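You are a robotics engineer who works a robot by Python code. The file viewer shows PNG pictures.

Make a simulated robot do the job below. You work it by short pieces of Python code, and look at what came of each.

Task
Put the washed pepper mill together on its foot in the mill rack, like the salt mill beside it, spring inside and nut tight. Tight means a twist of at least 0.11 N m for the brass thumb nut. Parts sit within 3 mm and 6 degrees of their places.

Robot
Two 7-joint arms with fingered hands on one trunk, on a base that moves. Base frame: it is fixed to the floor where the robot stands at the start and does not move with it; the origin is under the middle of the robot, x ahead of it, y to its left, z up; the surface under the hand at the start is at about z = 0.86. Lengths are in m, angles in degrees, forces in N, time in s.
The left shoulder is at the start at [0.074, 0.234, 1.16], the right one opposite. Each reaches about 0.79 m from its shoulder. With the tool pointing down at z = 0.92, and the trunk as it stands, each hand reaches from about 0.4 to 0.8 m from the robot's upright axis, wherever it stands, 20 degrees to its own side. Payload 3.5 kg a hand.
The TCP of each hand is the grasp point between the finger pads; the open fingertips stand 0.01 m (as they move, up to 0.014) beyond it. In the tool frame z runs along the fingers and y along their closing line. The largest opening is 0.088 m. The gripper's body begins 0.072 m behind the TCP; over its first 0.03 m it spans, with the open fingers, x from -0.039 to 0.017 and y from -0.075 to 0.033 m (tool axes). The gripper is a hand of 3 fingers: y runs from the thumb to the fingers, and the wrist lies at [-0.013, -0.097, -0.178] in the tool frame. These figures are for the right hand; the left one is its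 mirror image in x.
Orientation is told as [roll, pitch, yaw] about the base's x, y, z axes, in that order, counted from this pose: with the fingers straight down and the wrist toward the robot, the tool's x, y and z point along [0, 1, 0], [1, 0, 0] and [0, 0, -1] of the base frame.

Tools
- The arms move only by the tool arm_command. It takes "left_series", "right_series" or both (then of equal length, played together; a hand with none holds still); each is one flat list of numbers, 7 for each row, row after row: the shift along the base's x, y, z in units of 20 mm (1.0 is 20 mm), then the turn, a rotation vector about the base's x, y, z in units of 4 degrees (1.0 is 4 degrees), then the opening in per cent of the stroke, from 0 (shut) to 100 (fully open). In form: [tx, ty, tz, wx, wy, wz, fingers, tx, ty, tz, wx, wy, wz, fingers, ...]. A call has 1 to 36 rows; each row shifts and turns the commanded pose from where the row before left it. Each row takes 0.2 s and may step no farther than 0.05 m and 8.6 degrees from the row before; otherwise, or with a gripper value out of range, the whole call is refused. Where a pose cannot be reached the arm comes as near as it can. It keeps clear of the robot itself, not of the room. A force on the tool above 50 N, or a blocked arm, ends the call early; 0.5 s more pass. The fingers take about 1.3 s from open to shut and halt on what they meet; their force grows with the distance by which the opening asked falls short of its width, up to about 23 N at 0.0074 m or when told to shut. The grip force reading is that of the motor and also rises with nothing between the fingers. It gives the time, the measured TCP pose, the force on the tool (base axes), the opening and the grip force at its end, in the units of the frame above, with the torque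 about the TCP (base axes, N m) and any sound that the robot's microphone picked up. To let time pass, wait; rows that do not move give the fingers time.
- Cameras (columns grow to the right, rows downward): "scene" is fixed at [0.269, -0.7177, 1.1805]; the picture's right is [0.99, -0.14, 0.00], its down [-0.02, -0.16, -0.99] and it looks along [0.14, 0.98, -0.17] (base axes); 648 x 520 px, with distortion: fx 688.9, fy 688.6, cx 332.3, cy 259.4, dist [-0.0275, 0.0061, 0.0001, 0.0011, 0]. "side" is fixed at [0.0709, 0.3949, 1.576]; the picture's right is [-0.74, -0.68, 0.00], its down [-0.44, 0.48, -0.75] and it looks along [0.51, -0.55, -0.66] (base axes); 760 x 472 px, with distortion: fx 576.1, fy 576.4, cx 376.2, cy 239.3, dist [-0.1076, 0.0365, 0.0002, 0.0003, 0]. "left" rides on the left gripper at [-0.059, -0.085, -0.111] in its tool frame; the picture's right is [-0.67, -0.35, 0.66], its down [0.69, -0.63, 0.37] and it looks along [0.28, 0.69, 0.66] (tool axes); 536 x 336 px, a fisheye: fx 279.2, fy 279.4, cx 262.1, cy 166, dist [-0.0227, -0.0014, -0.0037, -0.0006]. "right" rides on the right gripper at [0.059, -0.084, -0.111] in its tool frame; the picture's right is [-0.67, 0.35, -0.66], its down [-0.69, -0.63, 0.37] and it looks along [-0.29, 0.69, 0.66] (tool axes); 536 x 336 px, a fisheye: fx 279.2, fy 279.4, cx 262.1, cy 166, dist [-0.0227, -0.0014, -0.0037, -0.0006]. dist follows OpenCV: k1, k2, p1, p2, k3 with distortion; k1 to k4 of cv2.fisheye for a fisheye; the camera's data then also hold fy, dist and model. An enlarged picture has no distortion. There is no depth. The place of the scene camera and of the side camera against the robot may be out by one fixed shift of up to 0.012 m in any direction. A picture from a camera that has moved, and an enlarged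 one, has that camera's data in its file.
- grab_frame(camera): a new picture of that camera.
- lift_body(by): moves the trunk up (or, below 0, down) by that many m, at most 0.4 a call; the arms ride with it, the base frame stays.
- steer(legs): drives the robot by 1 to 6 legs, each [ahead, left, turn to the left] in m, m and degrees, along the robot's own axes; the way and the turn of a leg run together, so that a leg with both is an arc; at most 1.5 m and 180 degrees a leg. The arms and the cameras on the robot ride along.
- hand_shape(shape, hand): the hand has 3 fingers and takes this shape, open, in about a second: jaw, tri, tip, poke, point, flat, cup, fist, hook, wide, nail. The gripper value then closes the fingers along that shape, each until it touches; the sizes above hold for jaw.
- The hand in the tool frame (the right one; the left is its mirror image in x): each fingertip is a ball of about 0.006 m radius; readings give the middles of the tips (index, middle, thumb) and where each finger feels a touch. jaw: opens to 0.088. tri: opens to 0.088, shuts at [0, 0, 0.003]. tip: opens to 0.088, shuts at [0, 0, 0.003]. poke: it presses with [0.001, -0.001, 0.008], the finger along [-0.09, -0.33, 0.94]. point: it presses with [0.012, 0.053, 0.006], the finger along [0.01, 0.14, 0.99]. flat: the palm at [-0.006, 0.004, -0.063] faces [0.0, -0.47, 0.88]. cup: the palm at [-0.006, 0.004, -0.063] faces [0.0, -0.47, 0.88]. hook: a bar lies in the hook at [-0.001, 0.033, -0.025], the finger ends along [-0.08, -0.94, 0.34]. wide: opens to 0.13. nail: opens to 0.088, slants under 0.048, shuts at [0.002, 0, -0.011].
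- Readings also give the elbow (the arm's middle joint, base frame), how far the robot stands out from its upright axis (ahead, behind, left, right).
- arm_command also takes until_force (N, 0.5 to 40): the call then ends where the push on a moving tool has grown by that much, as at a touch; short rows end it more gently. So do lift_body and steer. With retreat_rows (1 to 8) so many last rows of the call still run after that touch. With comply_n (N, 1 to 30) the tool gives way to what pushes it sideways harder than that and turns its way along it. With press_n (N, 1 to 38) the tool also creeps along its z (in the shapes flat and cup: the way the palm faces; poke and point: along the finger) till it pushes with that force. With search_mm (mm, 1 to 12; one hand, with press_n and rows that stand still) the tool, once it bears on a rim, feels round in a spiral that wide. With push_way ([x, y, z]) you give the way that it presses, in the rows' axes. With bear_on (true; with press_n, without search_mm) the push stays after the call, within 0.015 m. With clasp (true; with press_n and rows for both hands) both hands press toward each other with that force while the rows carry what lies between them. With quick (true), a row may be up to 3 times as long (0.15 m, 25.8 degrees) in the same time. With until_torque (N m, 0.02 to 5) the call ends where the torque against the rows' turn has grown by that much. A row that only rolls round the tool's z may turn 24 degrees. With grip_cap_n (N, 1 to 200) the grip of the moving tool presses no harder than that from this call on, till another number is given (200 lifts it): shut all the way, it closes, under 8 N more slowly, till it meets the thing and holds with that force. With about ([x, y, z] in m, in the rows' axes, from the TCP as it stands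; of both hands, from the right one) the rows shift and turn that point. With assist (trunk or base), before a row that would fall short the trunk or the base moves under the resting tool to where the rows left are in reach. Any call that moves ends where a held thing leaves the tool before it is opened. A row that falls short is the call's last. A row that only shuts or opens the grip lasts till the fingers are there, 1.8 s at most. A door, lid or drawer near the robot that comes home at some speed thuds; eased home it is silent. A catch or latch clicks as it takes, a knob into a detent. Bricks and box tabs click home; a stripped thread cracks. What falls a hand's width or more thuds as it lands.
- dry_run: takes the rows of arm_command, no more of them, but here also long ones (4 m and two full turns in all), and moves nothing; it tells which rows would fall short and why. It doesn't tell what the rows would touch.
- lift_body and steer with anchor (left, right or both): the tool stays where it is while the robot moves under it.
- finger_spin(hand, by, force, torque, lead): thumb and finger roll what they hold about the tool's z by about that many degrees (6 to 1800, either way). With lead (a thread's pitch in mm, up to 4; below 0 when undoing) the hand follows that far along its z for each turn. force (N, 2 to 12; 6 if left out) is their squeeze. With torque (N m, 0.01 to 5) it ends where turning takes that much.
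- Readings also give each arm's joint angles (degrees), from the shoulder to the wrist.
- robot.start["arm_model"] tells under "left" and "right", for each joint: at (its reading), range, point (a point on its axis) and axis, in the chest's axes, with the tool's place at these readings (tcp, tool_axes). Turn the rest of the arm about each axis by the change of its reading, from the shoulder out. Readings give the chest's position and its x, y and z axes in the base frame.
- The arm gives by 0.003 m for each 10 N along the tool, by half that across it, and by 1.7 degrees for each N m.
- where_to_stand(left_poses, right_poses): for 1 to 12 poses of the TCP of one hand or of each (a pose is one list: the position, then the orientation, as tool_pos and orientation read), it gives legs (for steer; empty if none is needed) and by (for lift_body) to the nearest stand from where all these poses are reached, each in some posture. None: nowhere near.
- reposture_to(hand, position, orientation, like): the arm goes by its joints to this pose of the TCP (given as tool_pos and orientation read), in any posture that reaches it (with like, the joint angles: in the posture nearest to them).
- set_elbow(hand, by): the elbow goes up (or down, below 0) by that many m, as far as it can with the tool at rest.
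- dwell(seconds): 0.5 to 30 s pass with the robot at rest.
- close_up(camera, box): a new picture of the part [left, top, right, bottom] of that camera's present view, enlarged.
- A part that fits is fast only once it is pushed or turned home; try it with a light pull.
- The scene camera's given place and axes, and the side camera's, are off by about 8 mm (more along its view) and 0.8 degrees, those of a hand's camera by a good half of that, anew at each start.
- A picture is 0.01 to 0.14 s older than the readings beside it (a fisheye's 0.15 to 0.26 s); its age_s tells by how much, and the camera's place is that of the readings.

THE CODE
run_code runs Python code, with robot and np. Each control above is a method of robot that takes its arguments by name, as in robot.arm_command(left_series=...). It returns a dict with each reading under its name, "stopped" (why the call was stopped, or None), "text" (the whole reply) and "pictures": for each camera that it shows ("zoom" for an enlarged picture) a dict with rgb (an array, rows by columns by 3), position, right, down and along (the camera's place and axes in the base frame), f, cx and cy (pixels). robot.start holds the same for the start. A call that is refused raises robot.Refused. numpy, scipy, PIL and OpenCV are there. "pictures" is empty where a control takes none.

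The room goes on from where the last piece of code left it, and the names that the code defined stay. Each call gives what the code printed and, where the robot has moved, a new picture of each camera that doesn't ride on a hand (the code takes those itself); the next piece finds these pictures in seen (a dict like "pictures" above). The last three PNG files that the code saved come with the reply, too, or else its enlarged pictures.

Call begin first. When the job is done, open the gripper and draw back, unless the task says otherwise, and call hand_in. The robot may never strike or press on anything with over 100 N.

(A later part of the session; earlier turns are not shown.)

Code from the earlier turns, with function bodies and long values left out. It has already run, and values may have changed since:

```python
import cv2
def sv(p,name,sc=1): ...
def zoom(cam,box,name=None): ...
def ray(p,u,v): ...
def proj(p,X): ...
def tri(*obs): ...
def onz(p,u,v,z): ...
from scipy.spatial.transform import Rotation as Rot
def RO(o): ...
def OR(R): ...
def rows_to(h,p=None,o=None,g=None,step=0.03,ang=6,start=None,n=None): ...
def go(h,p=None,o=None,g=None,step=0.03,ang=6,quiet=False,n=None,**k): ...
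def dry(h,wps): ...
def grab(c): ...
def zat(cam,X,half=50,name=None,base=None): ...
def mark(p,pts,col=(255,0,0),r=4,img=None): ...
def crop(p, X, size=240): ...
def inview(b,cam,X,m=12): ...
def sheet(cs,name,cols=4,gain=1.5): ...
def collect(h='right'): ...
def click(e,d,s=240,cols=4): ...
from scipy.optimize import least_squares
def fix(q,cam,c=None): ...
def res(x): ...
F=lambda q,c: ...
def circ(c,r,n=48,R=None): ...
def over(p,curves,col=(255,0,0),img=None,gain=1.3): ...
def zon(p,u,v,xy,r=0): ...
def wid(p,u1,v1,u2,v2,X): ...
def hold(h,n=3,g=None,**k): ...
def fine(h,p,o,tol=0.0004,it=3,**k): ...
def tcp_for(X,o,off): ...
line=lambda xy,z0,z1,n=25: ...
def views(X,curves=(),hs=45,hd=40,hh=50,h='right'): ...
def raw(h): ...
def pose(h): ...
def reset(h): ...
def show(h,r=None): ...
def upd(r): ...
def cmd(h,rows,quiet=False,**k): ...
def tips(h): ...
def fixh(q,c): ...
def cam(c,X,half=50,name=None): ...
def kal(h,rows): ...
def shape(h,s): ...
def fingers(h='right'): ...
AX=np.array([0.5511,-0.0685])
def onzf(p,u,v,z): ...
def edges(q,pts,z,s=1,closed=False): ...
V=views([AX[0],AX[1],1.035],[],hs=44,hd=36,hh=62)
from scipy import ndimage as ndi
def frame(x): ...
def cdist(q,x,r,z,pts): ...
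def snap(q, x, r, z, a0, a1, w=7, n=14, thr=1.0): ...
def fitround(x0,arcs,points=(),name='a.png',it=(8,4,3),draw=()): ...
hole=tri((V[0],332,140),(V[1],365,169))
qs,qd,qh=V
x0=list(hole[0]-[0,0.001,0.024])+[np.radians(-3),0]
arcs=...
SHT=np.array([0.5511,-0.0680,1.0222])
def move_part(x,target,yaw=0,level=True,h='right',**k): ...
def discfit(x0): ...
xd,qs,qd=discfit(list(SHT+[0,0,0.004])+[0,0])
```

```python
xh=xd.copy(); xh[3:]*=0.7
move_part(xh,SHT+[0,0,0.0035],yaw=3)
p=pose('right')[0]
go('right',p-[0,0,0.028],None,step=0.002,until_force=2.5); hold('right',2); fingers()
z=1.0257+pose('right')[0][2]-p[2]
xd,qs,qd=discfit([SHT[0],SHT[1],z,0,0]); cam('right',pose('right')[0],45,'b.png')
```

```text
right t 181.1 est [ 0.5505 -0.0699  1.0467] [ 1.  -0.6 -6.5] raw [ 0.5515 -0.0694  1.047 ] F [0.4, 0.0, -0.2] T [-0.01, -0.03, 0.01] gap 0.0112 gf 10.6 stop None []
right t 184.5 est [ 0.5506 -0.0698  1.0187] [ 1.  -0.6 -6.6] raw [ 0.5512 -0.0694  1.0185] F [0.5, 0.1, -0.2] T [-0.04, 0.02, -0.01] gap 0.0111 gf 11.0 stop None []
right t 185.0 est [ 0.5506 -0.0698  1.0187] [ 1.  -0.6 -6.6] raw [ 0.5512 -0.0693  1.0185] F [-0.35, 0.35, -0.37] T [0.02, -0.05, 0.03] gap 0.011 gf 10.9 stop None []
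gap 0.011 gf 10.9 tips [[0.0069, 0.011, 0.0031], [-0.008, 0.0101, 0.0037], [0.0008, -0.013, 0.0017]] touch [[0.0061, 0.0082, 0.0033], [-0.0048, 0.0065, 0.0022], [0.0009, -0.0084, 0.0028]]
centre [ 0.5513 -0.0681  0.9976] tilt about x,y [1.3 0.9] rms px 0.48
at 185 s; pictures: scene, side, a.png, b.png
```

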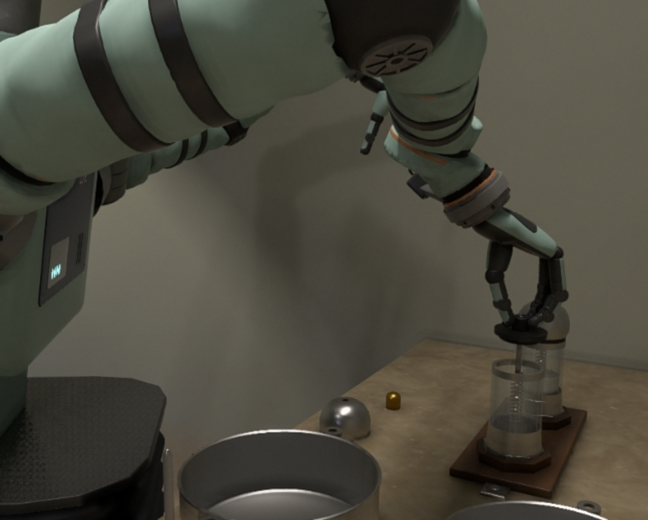

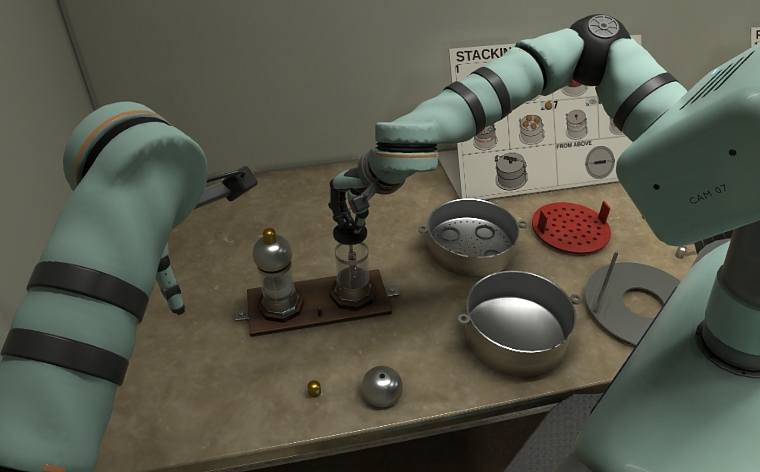

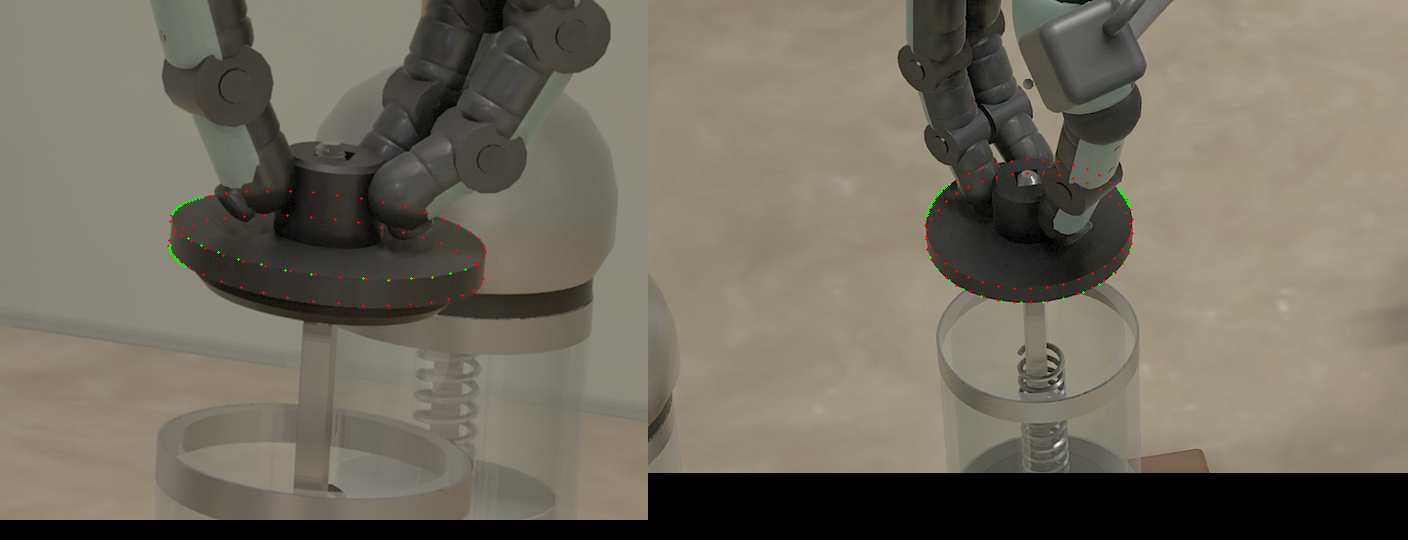

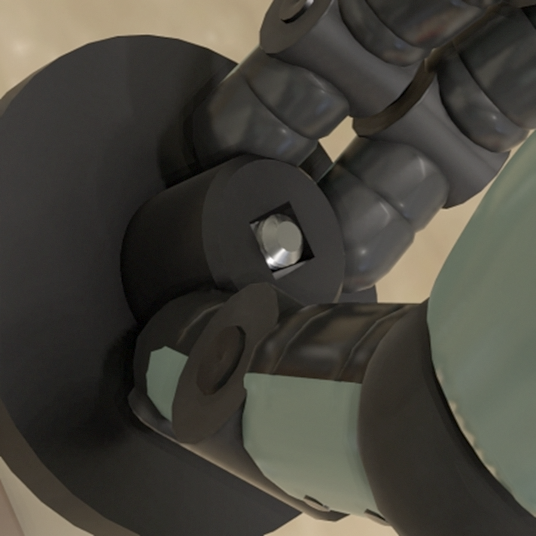

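```python
xh=xd.copy(); xh[3:]*=0.6
move_part(xh,[0.5509,-0.0681,0.9965])
p=pose('right')[0]
go('right',p-[0,0,0.012],None,step=0.001,until_force=3); hold('right',2); fingers()
z=0.9965+pose('right')[0][2]-p[2]
xd,qs,qd=discfit([SHT[0],SHT[1],z,0,0]); cam('right',pose('right')[0],45,'b.png')
```

```text
right t 185.6 est [ 0.5503 -0.0697  1.0176] [ 0.3 -1.2 -6.5] raw [ 0.551  -0.0705  1.0178] F [0.9, -0.3, 0.2] T [-0.03, -0.02, -0.01] gap 0.0109 gf 11.1 stop None []
right t 188.5 est [ 0.5504 -0.0699  1.0057] [ 0.3 -1.2 -6.5] raw [ 0.5509 -0.0711  1.0061] F [-1.0, 1.1, -0.5] T [0.02, 0.01, 0.01] gap 0.0121 gf 11.1 stop None []
right t 189.0 est [ 0.5504 -0.0699  1.0057] [ 0.3 -1.2 -6.5] raw [ 0.5509 -0.071   1.0061] F [0.17, 0.06, -0.15] T [0.01, -0.03, -0.02] gap 0.0121 gf 10.3 stop None []
gap 0.0121 gf 10.3 tips [[0.0069, 0.011, 0.0031], [-0.0079, 0.0105, 0.0033], [-0.0006, -0.0115, 0.002]] touch [[0.0057, 0.0083, 0.0032], [-0.0053, 0.0073, 0.0029], [0.0006, -0.0088, 0.0024]]
centre [ 0.5514 -0.0691  0.985 ] tilt about x,y [0.1 0.2] rms px 0.45
at 189 s; pictures: scene, side, a.png, b.png
```

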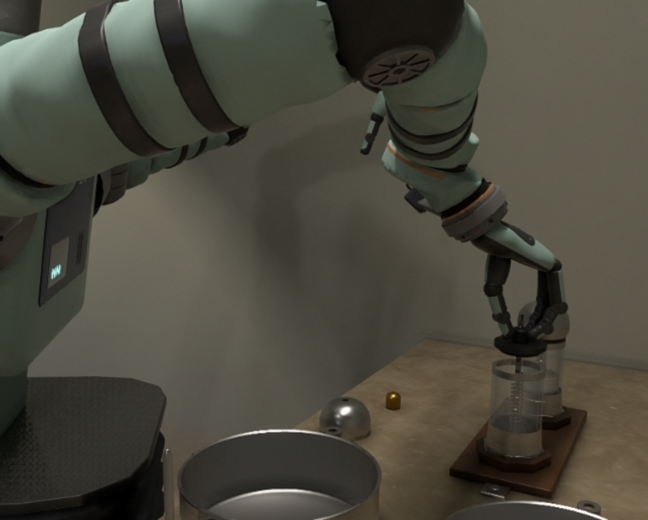

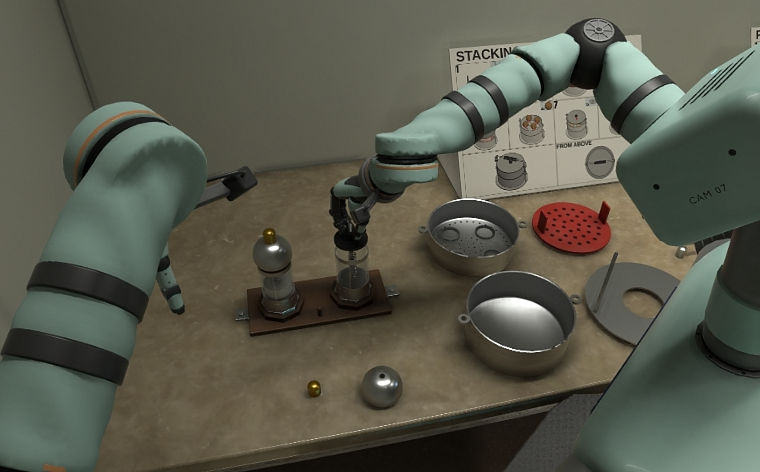

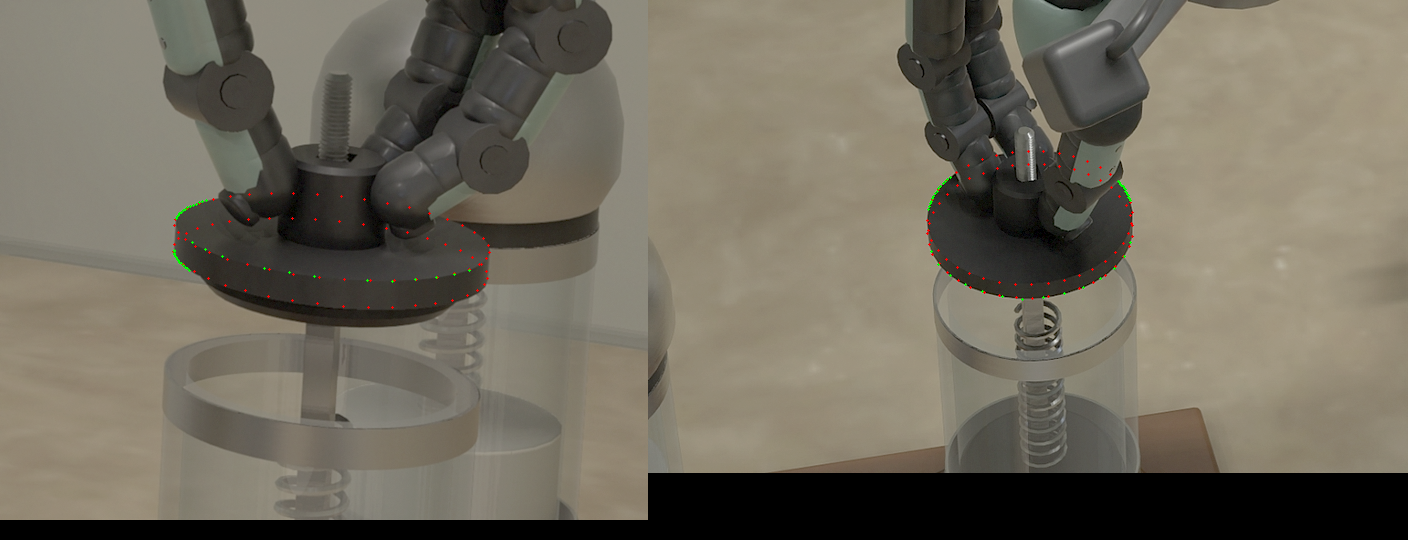

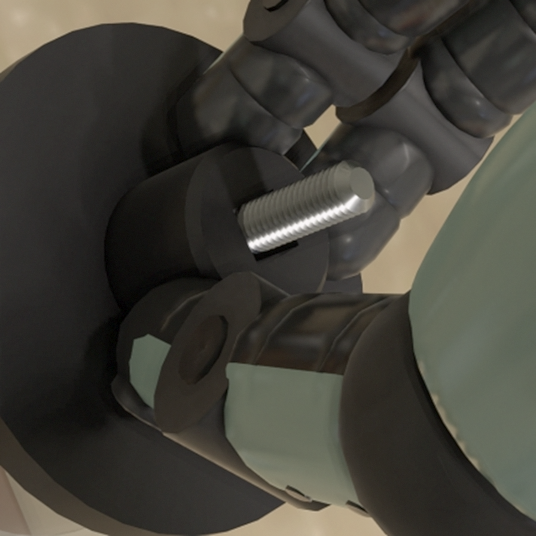

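```python
p=pose('right')[0]
go('right',p+[-0.0002,0.0003,-0.0245],None,step=0.001,until_force=3.5); hold('right',3); fingers()
z=0.985+pose('right')[0][2]-p[2]; print(z)
xd,qs,qd=discfit([SHT[0],SHT[1],z,0,0]); cam('right',pose('right')[0],55,'b.png')
```

```text
right t 194.2 est [ 0.5495 -0.0694  0.985 ] [ 0.2 -1.1 -6.3] raw [ 0.5495 -0.0694  0.985 ] F [0.4, -0.7, 0.4] T [0.01, 0.0, 0.01] gap 0.0109 gf 11.2 stop stopped in row 24 (right hand): the force on the tool changed by as much as was asked; the commanded pose now lies on the row's line, as far along as the tool got []
right t 195.7 est [ 0.5497 -0.0698  0.9845] [ 0.2 -1.1 -6.3] raw [ 0.5499 -0.0703  0.9839] F [0.02, -0.04, 1.29] T [0.0, -0.01, 0.02] gap 0.011 gf 10.7 stop None []
gap 0.011 gf 10.7 tips [[0.0069, 0.011, 0.0031], [-0.0075, 0.0105, 0.0028], [-0.0002, -0.0137, 0.0022]] touch [[0.0063, 0.0071, 0.0036], [-0.0049, 0.0073, 0.0044], [0.001, -0.0094, 0.0017]]
0.9638316214138478
centre [ 0.5509 -0.0681  0.9644] tilt about x,y [-0.4 -0.8] rms px 0.85
at 196 s; pictures: scene, side, a.png, b.png
```

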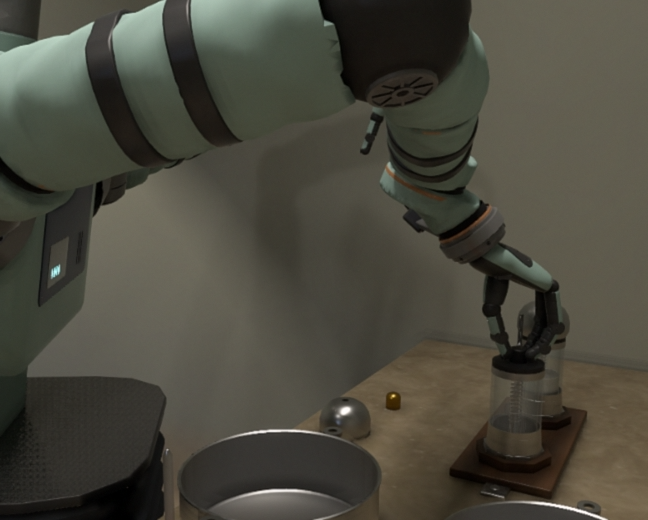

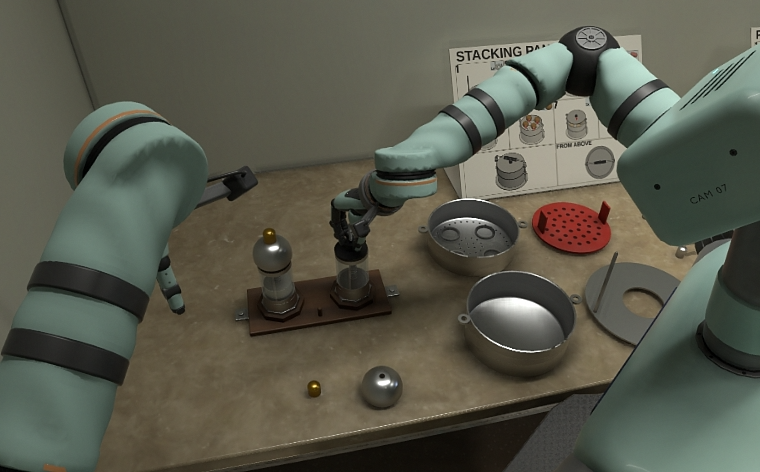

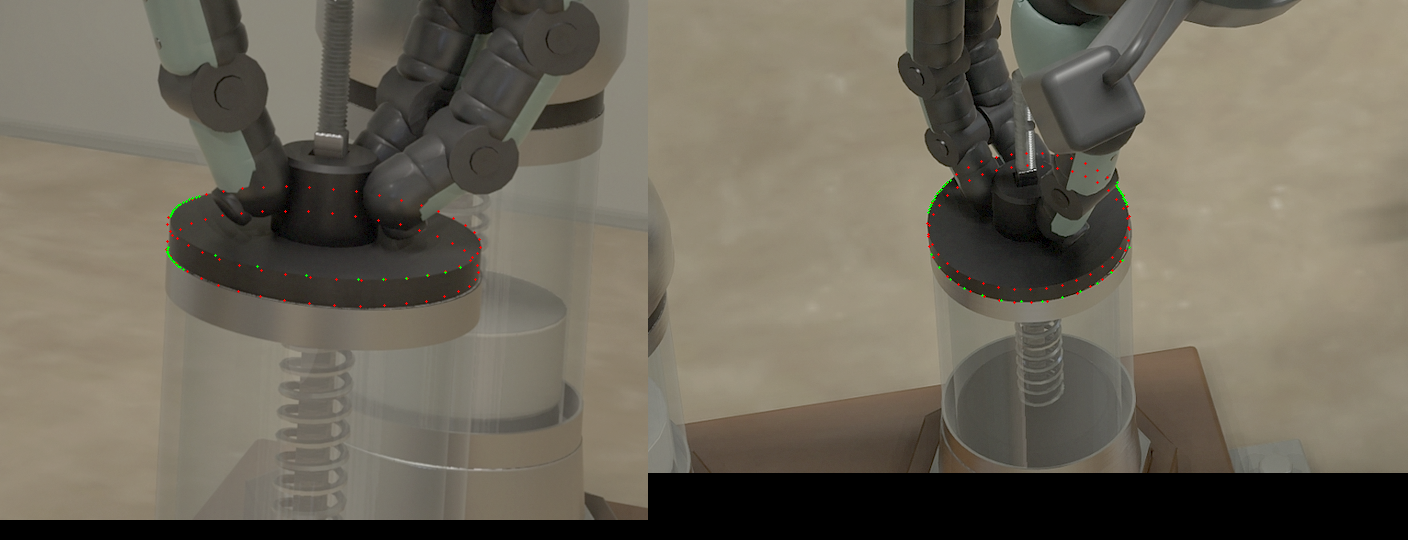

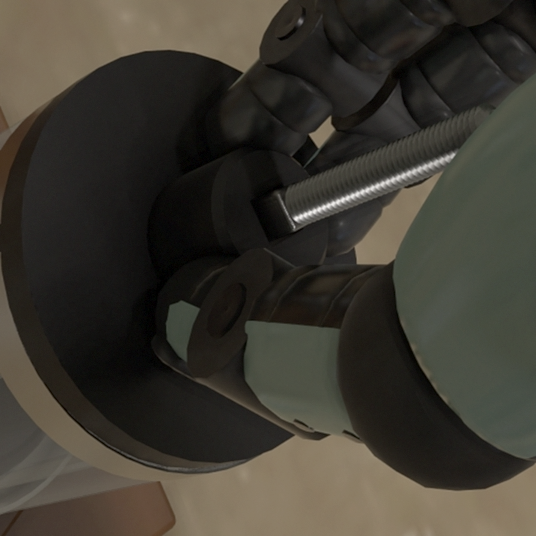

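```python
hold('right',1,g=20,quiet=True); hold('right',1,g=38,quiet=True); hold('right',2); fingers()
p=pose('right')[0]
go('right',[p[0],p[1],1.06],None,step=0.015)
DM=np.array([0.3922,0.0374,0.8985])
qs=cam('scene',DM-[0,0,.02],44); qd=cam('side',DM-[0,0,.02],39)
sv(over(qs,[circ(DM,0.004,12),circ(DM-[0,0,.027],0.0295)]),'a.png'); sv(over(qd,[circ(DM,0.004,12),circ(DM-[0,0,.027],0.0295)]),'b.png')
cam('scene',[AX[0],AX[1],0.96],75,'c.png')
for yaw in (0,15,30):
    print(yaw); dry('right',[([0.45,0.0,1.06],[0,0,yaw]),([DM[0],DM[1],1.0],[0,0,yaw]),([DM[0],DM[1],0.873],[0,0,yaw])])
```

```text
right t 198.0 est [ 0.5499 -0.0699  0.9842] [ 0.2 -1.1 -6.3] raw [ 0.5505 -0.0702  0.9834] F [-0.07, -0.09, 0.09] T [0.02, 0.0, 0.02] gap 0.033 gf 0.0 stop None []
gap 0.033 gf 0.0 tips [[0.0076, 0.0218, 0.0038], [-0.0066, 0.0224, 0.0029], [-0.0004, -0.0233, 0.0014]] touch None
right t 199.6 est [ 0.5504 -0.0699  1.0605] [ 0.2 -1.1 -6.3] raw [ 0.5514 -0.07    1.0614] F [1.0, -0.1, -0.4] T [0.03, 0.02, -0.01] gap 0.033 gf 0.0 stop None []
0
every row is in reach
right fingertips at the last pose, as now bent (base frame): [[0.414, 0.045, 0.87], [0.414, 0.031, 0.87], [0.369, 0.038, 0.871]]
15
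every row is in reach
right fingertips at the last pose, as now bent (base frame): [[0.412, 0.05, 0.87], [0.415, 0.037, 0.87], [0.37, 0.032, 0.871]]
30
every row is in reach
right fingertips at the last pose, as now bent (base frame): [[0.408, 0.055, 0.87], [0.415, 0.043, 0.87], [0.372, 0.026, 0.871]]
at 200 s; pictures: scene, side, a.png, b.png, c.png
```

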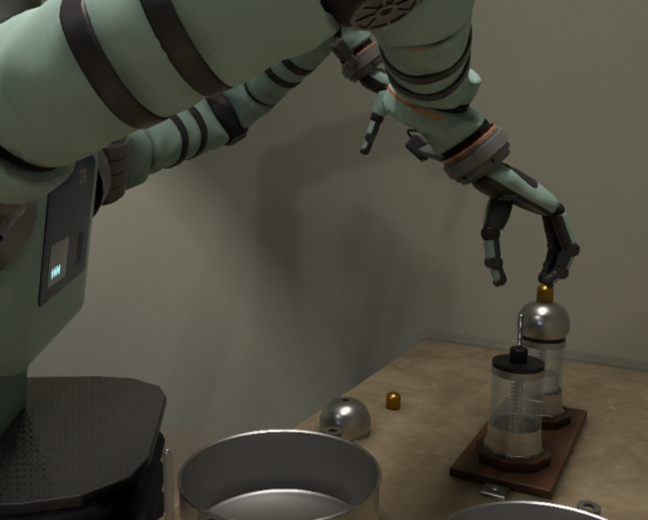

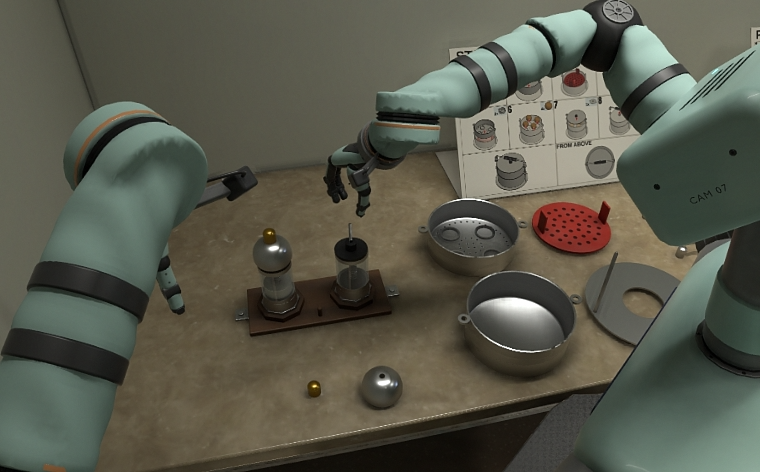

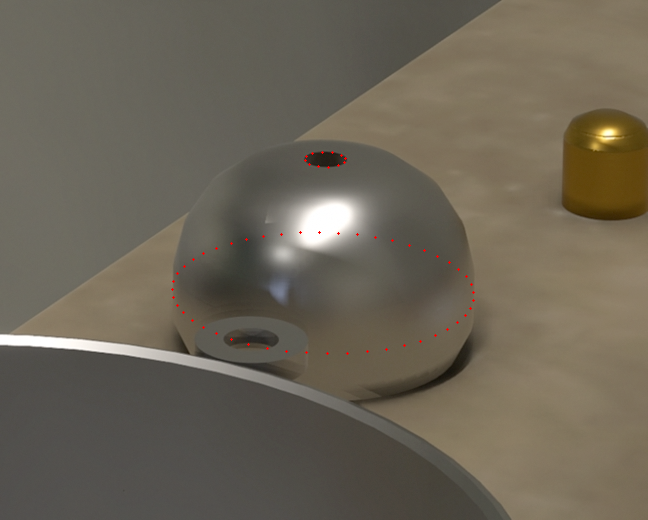

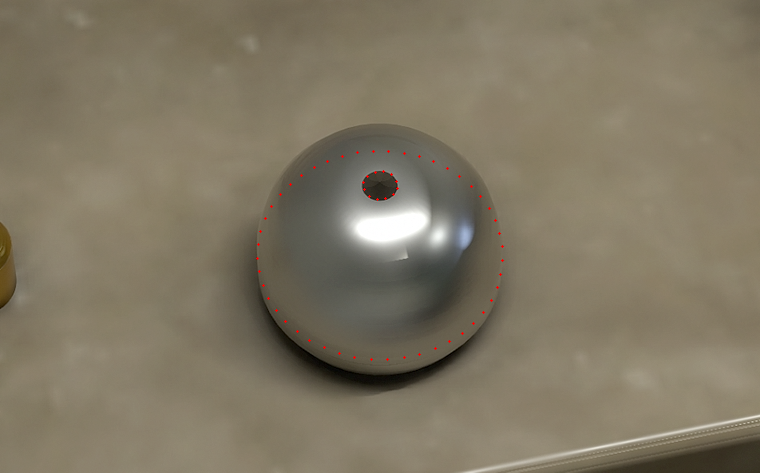

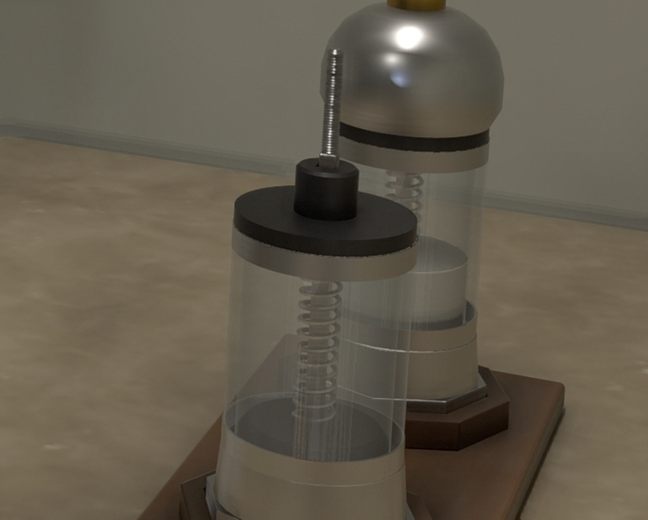

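```python
oM=[0,0,8]
pM=tcp_for([DM[0],DM[1],0.8708],oM,[0,0.0003,0.003])
go('right',[0.46,-0.02,1.06],oM,g=92)
go('right',[pM[0],pM[1],0.99],oM,step=0.025)
go('right',[pM[0],pM[1],0.92],oM,step=0.015); hold('right',2,quiet=True)
V=views(DM,[circ(DM,0.004,12),circ(DM-[0,0,.027],0.0295),tips('right')],hs=55,hd=48,hh=85)
```

```text
right t 201.5 est [ 0.4596 -0.0204  1.0607] [ 0.  -0.1  7.8] raw [ 0.459  -0.0209  1.0615] F [-0.8, -1.0, 0.3] T [0.01, 0.02, -0.02] gap 0.0799 gf 0.1 stop None []
right t 203.7 est [0.3917 0.0378 0.9896] [ 0.  -0.1  8. ] raw [0.3914 0.0384 0.9892] F [-0.1, 0.5, 0.3] T [-0.03, -0.01, -0.02] gap 0.0799 gf 0.1 stop None []
right t 205.1 est [0.3923 0.0377 0.9194] [ 0.  -0.1  8. ] raw [0.3928 0.0382 0.9185] F [0.7, 0.5, 0.1] T [-0.02, 0.05, 0.01] gap 0.0799 gf 0.1 stop None []
at 206 s; pictures: scene, side, a.png, b.png, c.png
```

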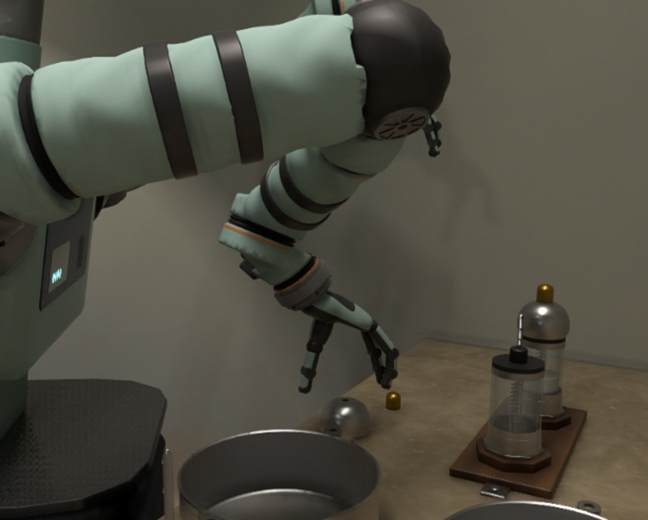

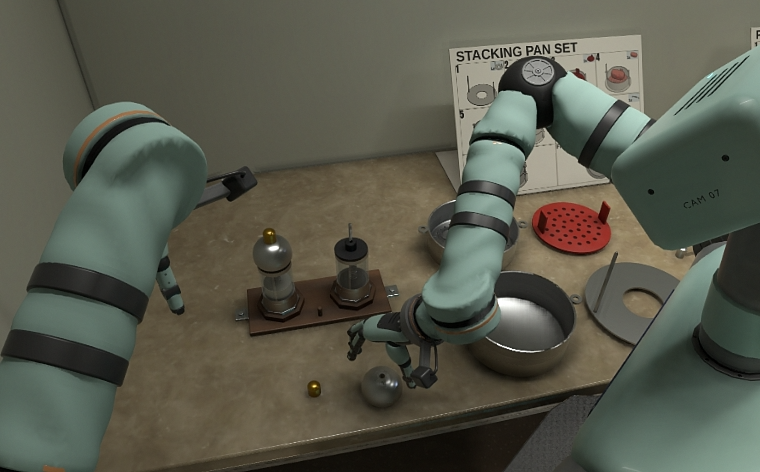

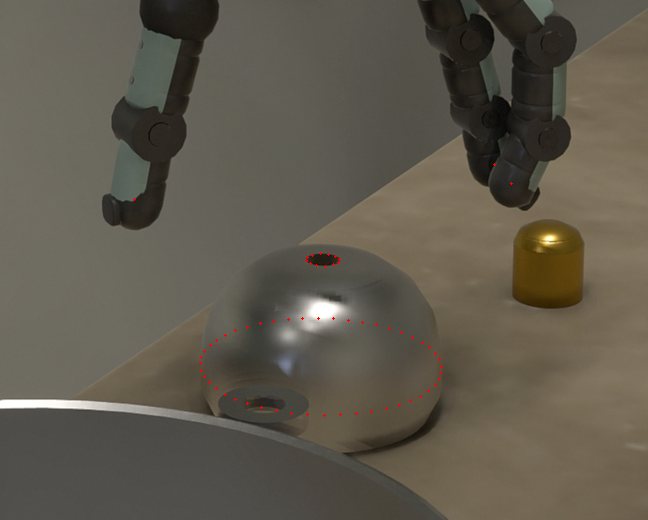

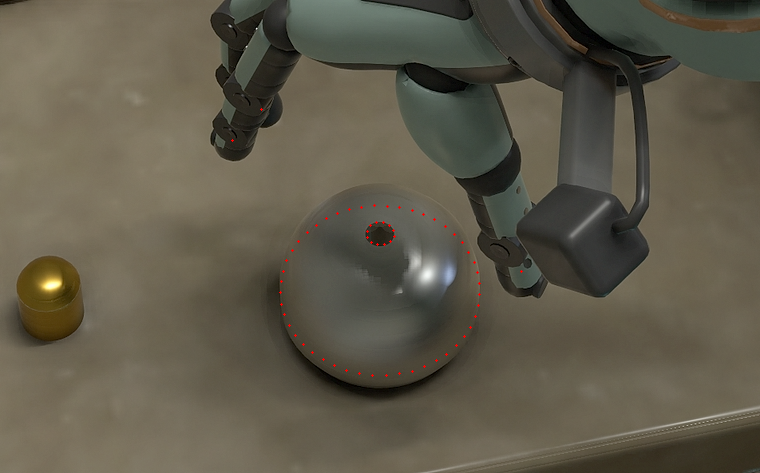

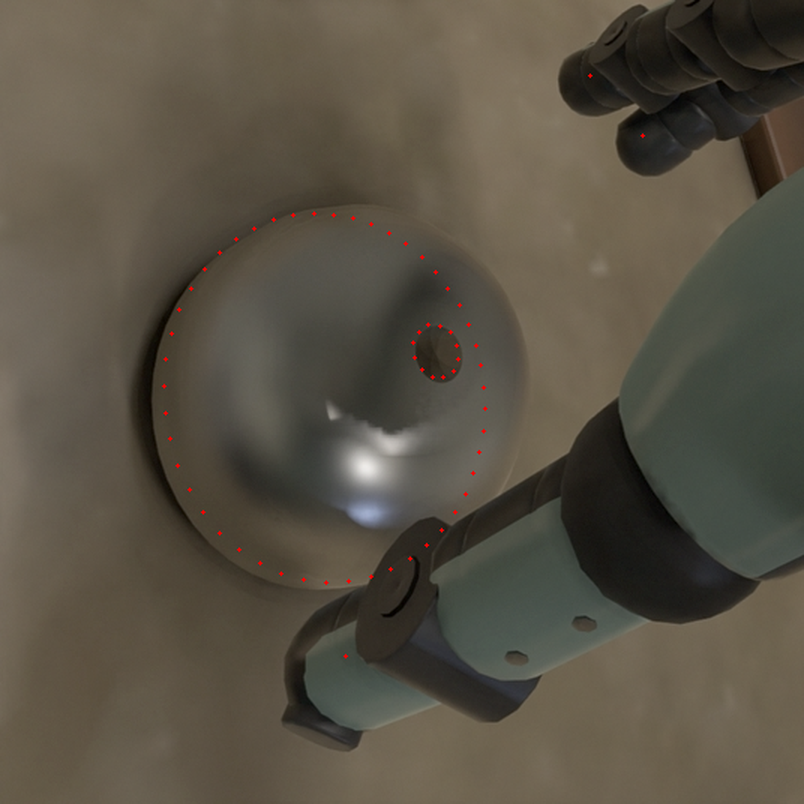

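```python
go('right',pM+[0,0,0.0003],oM,step=0.007); hold('right',1,g=74,quiet=True)
hold('right',1,g=52,grip_cap_n=13,quiet=True); hold('right',3); fingers()
pm=pose('right')[0]
go('right',pm+[0,0,0.02],None,step=0.004); hold('right',3); fingers()
D2=DM+[0,0,0.02]
V=views(D2-[0,0,.015],[circ(D2,0.004,12),circ(D2-[0,0,.027],0.0295)],hs=50,hd=44,hh=85)
```

```text
right t 207.5 est [0.392  0.0372 0.8745] [ 0. -0.  8.] raw [0.3922 0.0368 0.8754] F [0.1, -0.1, -0.2] T [0.02, 0.02, -0.02] gap 0.0799 gf 0.1 stop None []
right t 210.5 est [0.3921 0.0371 0.8746] [ 0. -0.  8.] raw [0.3922 0.0369 0.8749] F [-0.07, -0.13, -0.06] T [0.01, 0.0, -0.02] gap 0.0512 gf 13.0 stop None []
gap 0.0512 gf 13.0 tips [[0.007, 0.031, 0.0038], [-0.0069, 0.0304, 0.0027], [-0.0003, -0.0327, 0.0022]] touch [[0.006, 0.028, 0.003], [-0.0073, 0.0274, 0.0032], [-0.0009, -0.0293, 0.002]]
right t 212.0 est [0.3922 0.0372 0.8947] [ 0.  -0.1  8. ] raw [0.3928 0.0372 0.8951] F [0.3, 0.5, -1.3] T [-0.01, -0.02, 0.01] gap 0.0512 gf 13.3 stop None []
right t 212.7 est [0.3922 0.0372 0.8947] [ 0.  -0.1  8. ] raw [0.3928 0.0371 0.8951] F [0.2, -0.16, -0.99] T [0.0, 0.02, -0.04] gap 0.0512 gf 12.9 stop None []
gap 0.0512 gf 12.9 tips [[0.007, 0.031, 0.0038], [-0.0069, 0.0304, 0.0027], [-0.0003, -0.0327, 0.0022]] touch [[0.006, 0.0278, 0.0031], [-0.0065, 0.0276, 0.0029], [-0.0011, -0.0288, 0.0013]]
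at 213 s; pictures: scene, side, a.png, b.png, c.png
```

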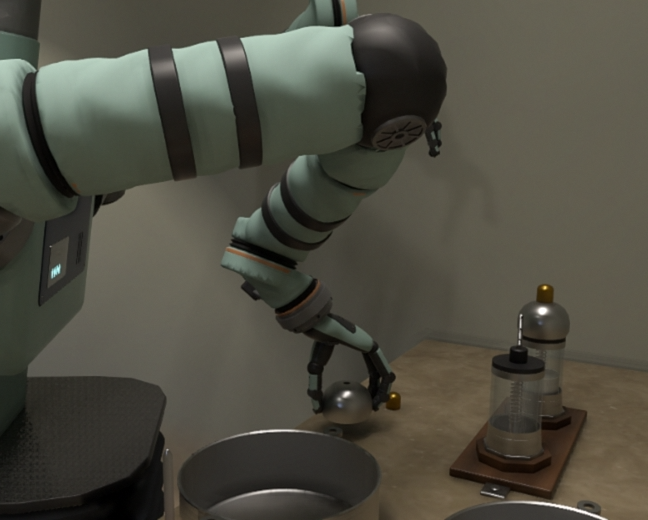

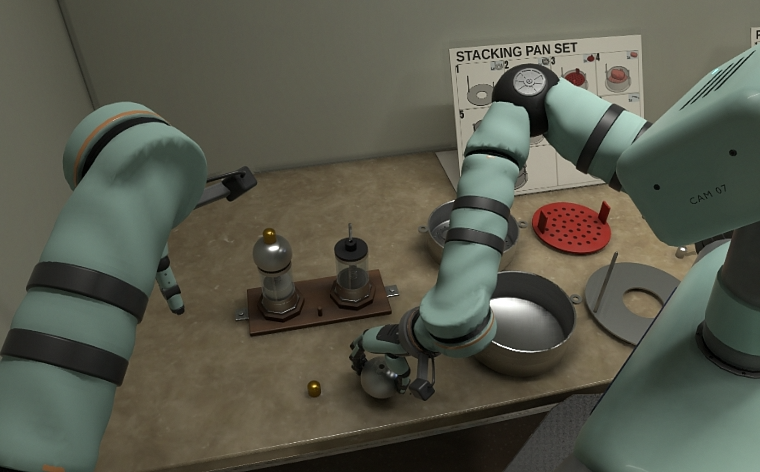

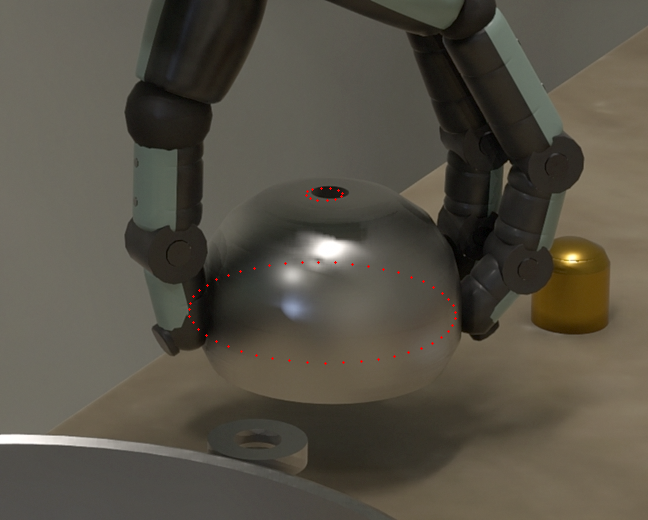

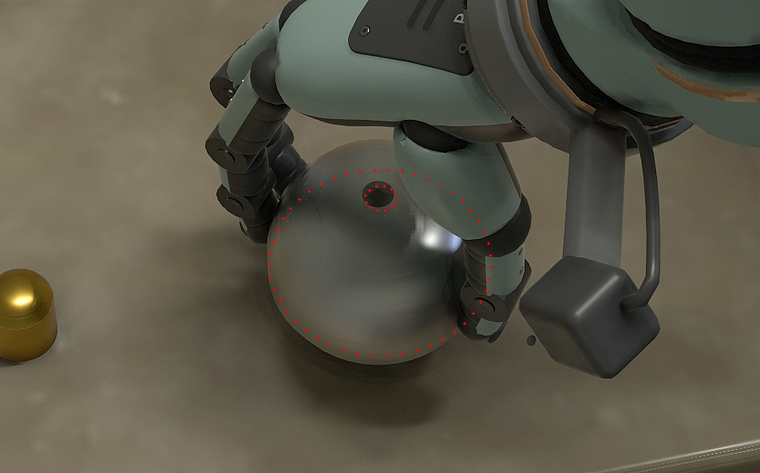

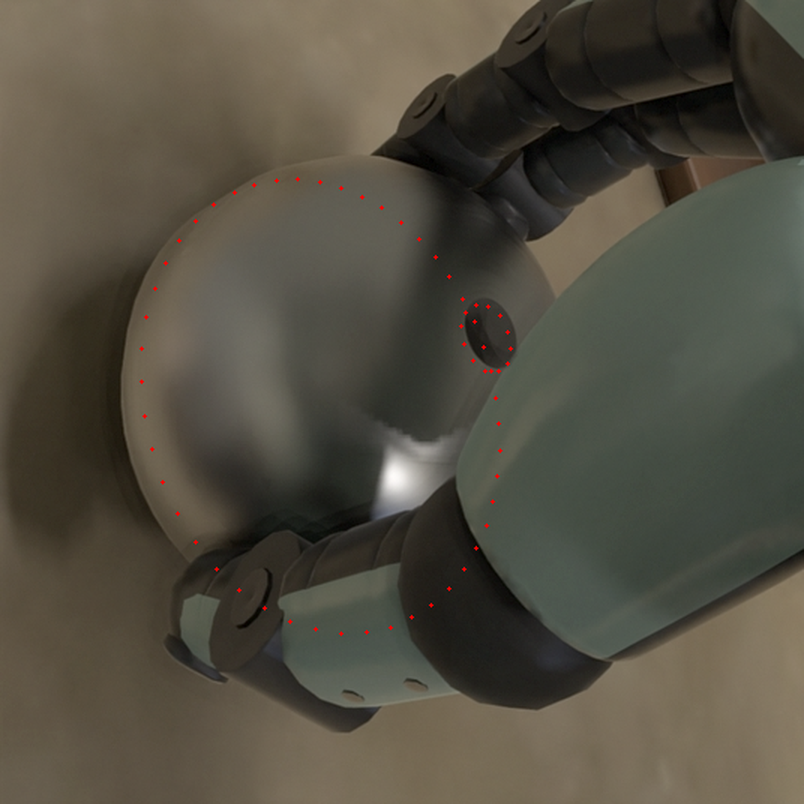

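```python
go('right',[0.40,0.03,0.98],None,step=0.015)
go('right',[0.45,-0.02,1.06],None,step=0.018)
go('right',[SHT[0]-0.001,SHT[1]-0.0008,1.06],None,step=0.015)
go('right',[SHT[0]-0.001,SHT[1]-0.0008,1.043],None,step=0.005); hold('right',2); fingers()
V=views([SHT[0],SHT[1],1.043],[circ([SHT[0],SHT[1],1.067],0.004,12),circ([SHT[0],SHT[1],1.0285],0.026)],hs=48,hd=40,hh=85)
```

```text
right t 214.4 est [0.3999 0.0305 0.9799] [ 0.  -0.1  8. ] raw [0.3996 0.0315 0.9798] F [0.6, -0.8, -0.9] T [0.0, 0.04, 0.02] gap 0.0512 gf 13.3 stop None []
right t 216.1 est [ 0.4503 -0.0198  1.06  ] [ 0.1 -0.1  8. ] raw [ 0.4508 -0.0195  1.0601] F [0.5, -0.8, -0.6] T [-0.04, -0.01, 0.01] gap 0.0511 gf 12.9 stop None []
right t 218.2 est [ 0.5504 -0.069   1.059 ] [ 0.1 -0.2  8. ] raw [ 0.5507 -0.0692  1.0579] F [-0.1, -0.5, -0.2] T [-0.02, -0.01, -0.02] gap 0.0513 gf 12.6 stop None []
right t 219.4 est [ 0.5499 -0.069   1.0431] [ 0.1 -0.2  8. ] raw [ 0.5496 -0.0694  1.0432] F [0.3, 0.7, -1.5] T [0.03, 0.0, 0.01] gap 0.0513 gf 13.1 stop None []
right t 219.8 est [ 0.5499 -0.069   1.0431] [ 0.1 -0.2  8. ] raw [ 0.5496 -0.0695  1.0432] F [0.2, 0.02, -0.68] T [0.0, 0.0, -0.05] gap 0.0513 gf 12.3 stop None []
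gap 0.0513 gf 12.3 tips [[0.007, 0.031, 0.0038], [-0.0069, 0.0304, 0.0027], [-0.0003, -0.0327, 0.0022]] touch [[0.0062, 0.0279, 0.0025], [-0.0071, 0.0284, 0.0025], [0.0001, -0.0286, 0.0016]]
at 220 s; pictures: scene, side, a.png, b.png, c.png
```

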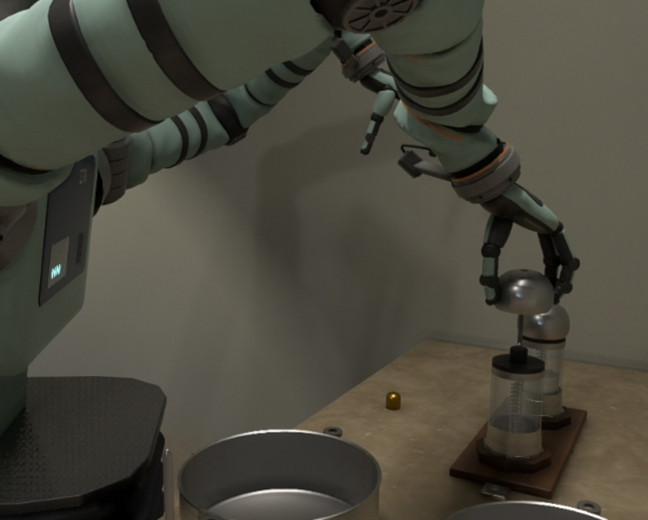

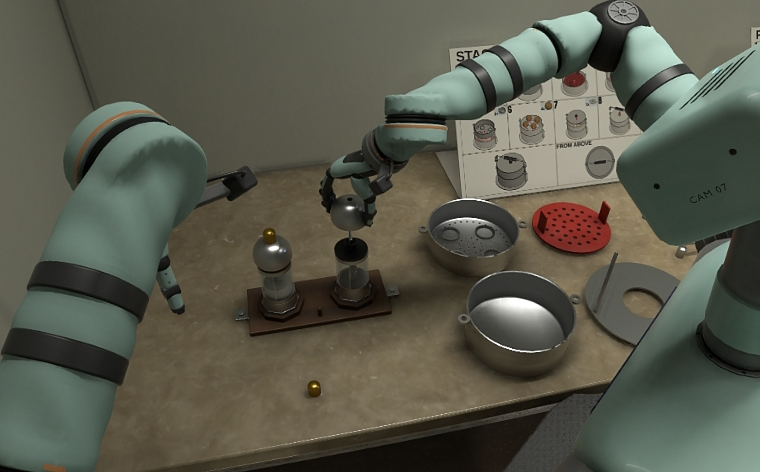

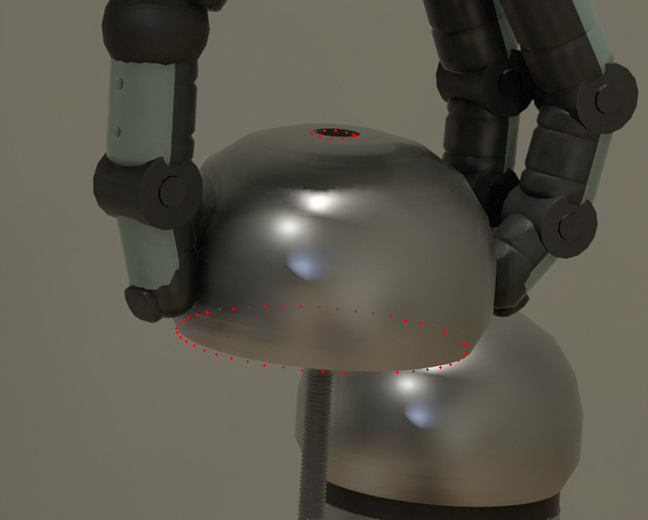

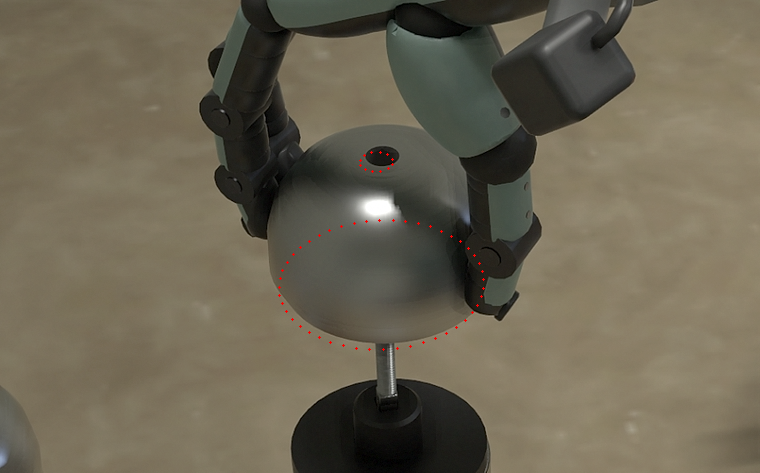

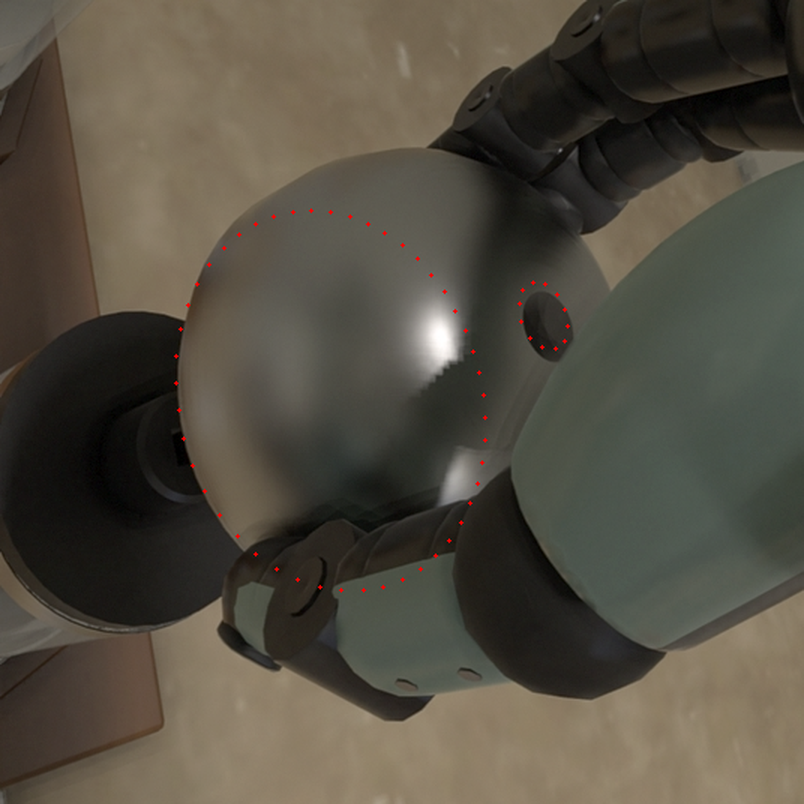

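```python
qs,qd,qh=V
top=tri((qs,336,132),(qd,382,156)); print(top)
xm=fitround(list(top[0]-[0,0,0.0385])+[0,0],[(qs,.026,0,-70,70),(qd,.026,0,-35,35)],[(qs,.0385,336,132),(qd,.0385,382,156)],it=(6,4,3))
```

```text
(array([ 0.5509, -0.07  ,  1.0677]), [0.0, 0.0])
centre [ 0.5507 -0.0701  1.0293] tilt about x,y [-0.2  0.3] rms px 0.38
at 220 s; pictures: a.png
```

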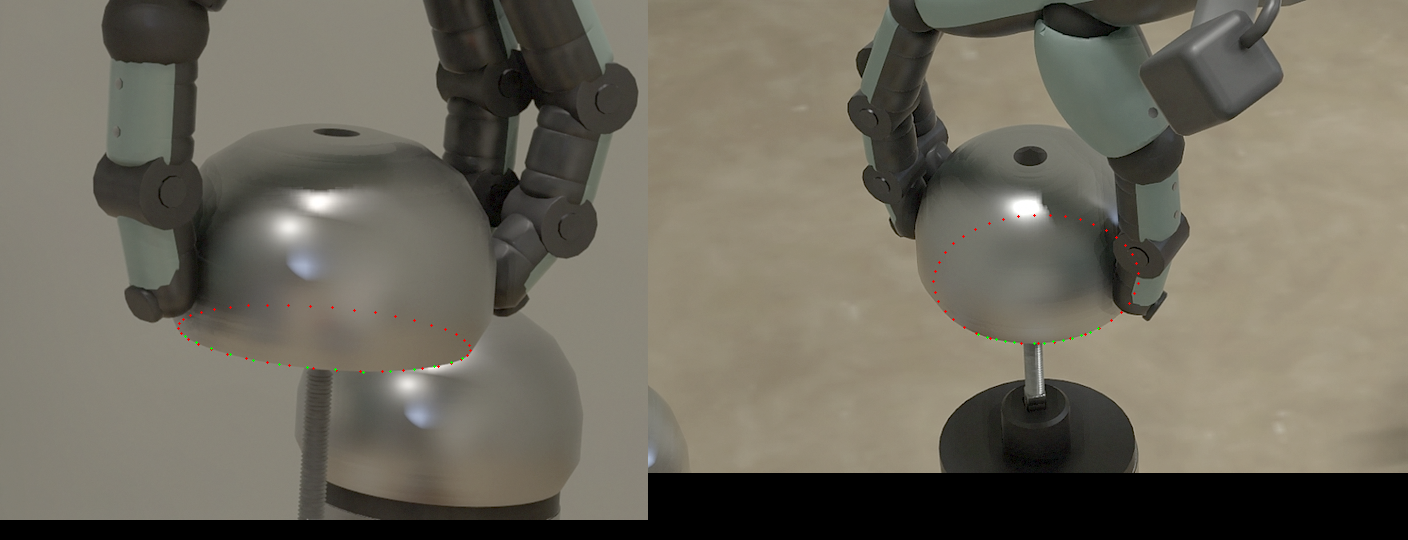

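```python
move_part(xm,[0.5510,-0.0681,1.0285],level=False)
p=pose('right')[0]
go('right',p-[0,0,0.016],None,step=0.002,until_force=2.5); hold('right',2)
z=1.0285+pose('right')[0][2]-p[2]
V=views([SHT[0],SHT[1],z+0.015],[circ([SHT[0],SHT[1],z+0.0385],0.004,12),circ([SHT[0],SHT[1],z],0.026)],hs=48,hd=40,hh=85)
```

```text
right t 220.3 est [ 0.5506 -0.0672  1.0423] [ 0.1 -0.2  8. ] raw [ 0.5517 -0.0678  1.0427] F [-0.3, 1.1, -0.3] T [-0.04, 0.0, 0.02] gap 0.0513 gf 12.6 stop None []
right t 222.6 est [ 0.5509 -0.0674  1.0263] [ 0.  -0.2  8. ] raw [ 0.5519 -0.0677  1.0261] F [-0.4, 0.1, 0.4] T [0.04, -0.03, 0.04] gap 0.0513 gf 12.4 stop None []
right t 223.0 est [ 0.5509 -0.0674  1.0263] [ 0.  -0.2  8. ] raw [ 0.5519 -0.0677  1.0262] F [0.16, 0.03, -0.94] T [0.01, -0.01, 0.01] gap 0.0513 gf 12.7 stop None []
at 223 s; pictures: scene, side, a.png, b.png, c.png
```

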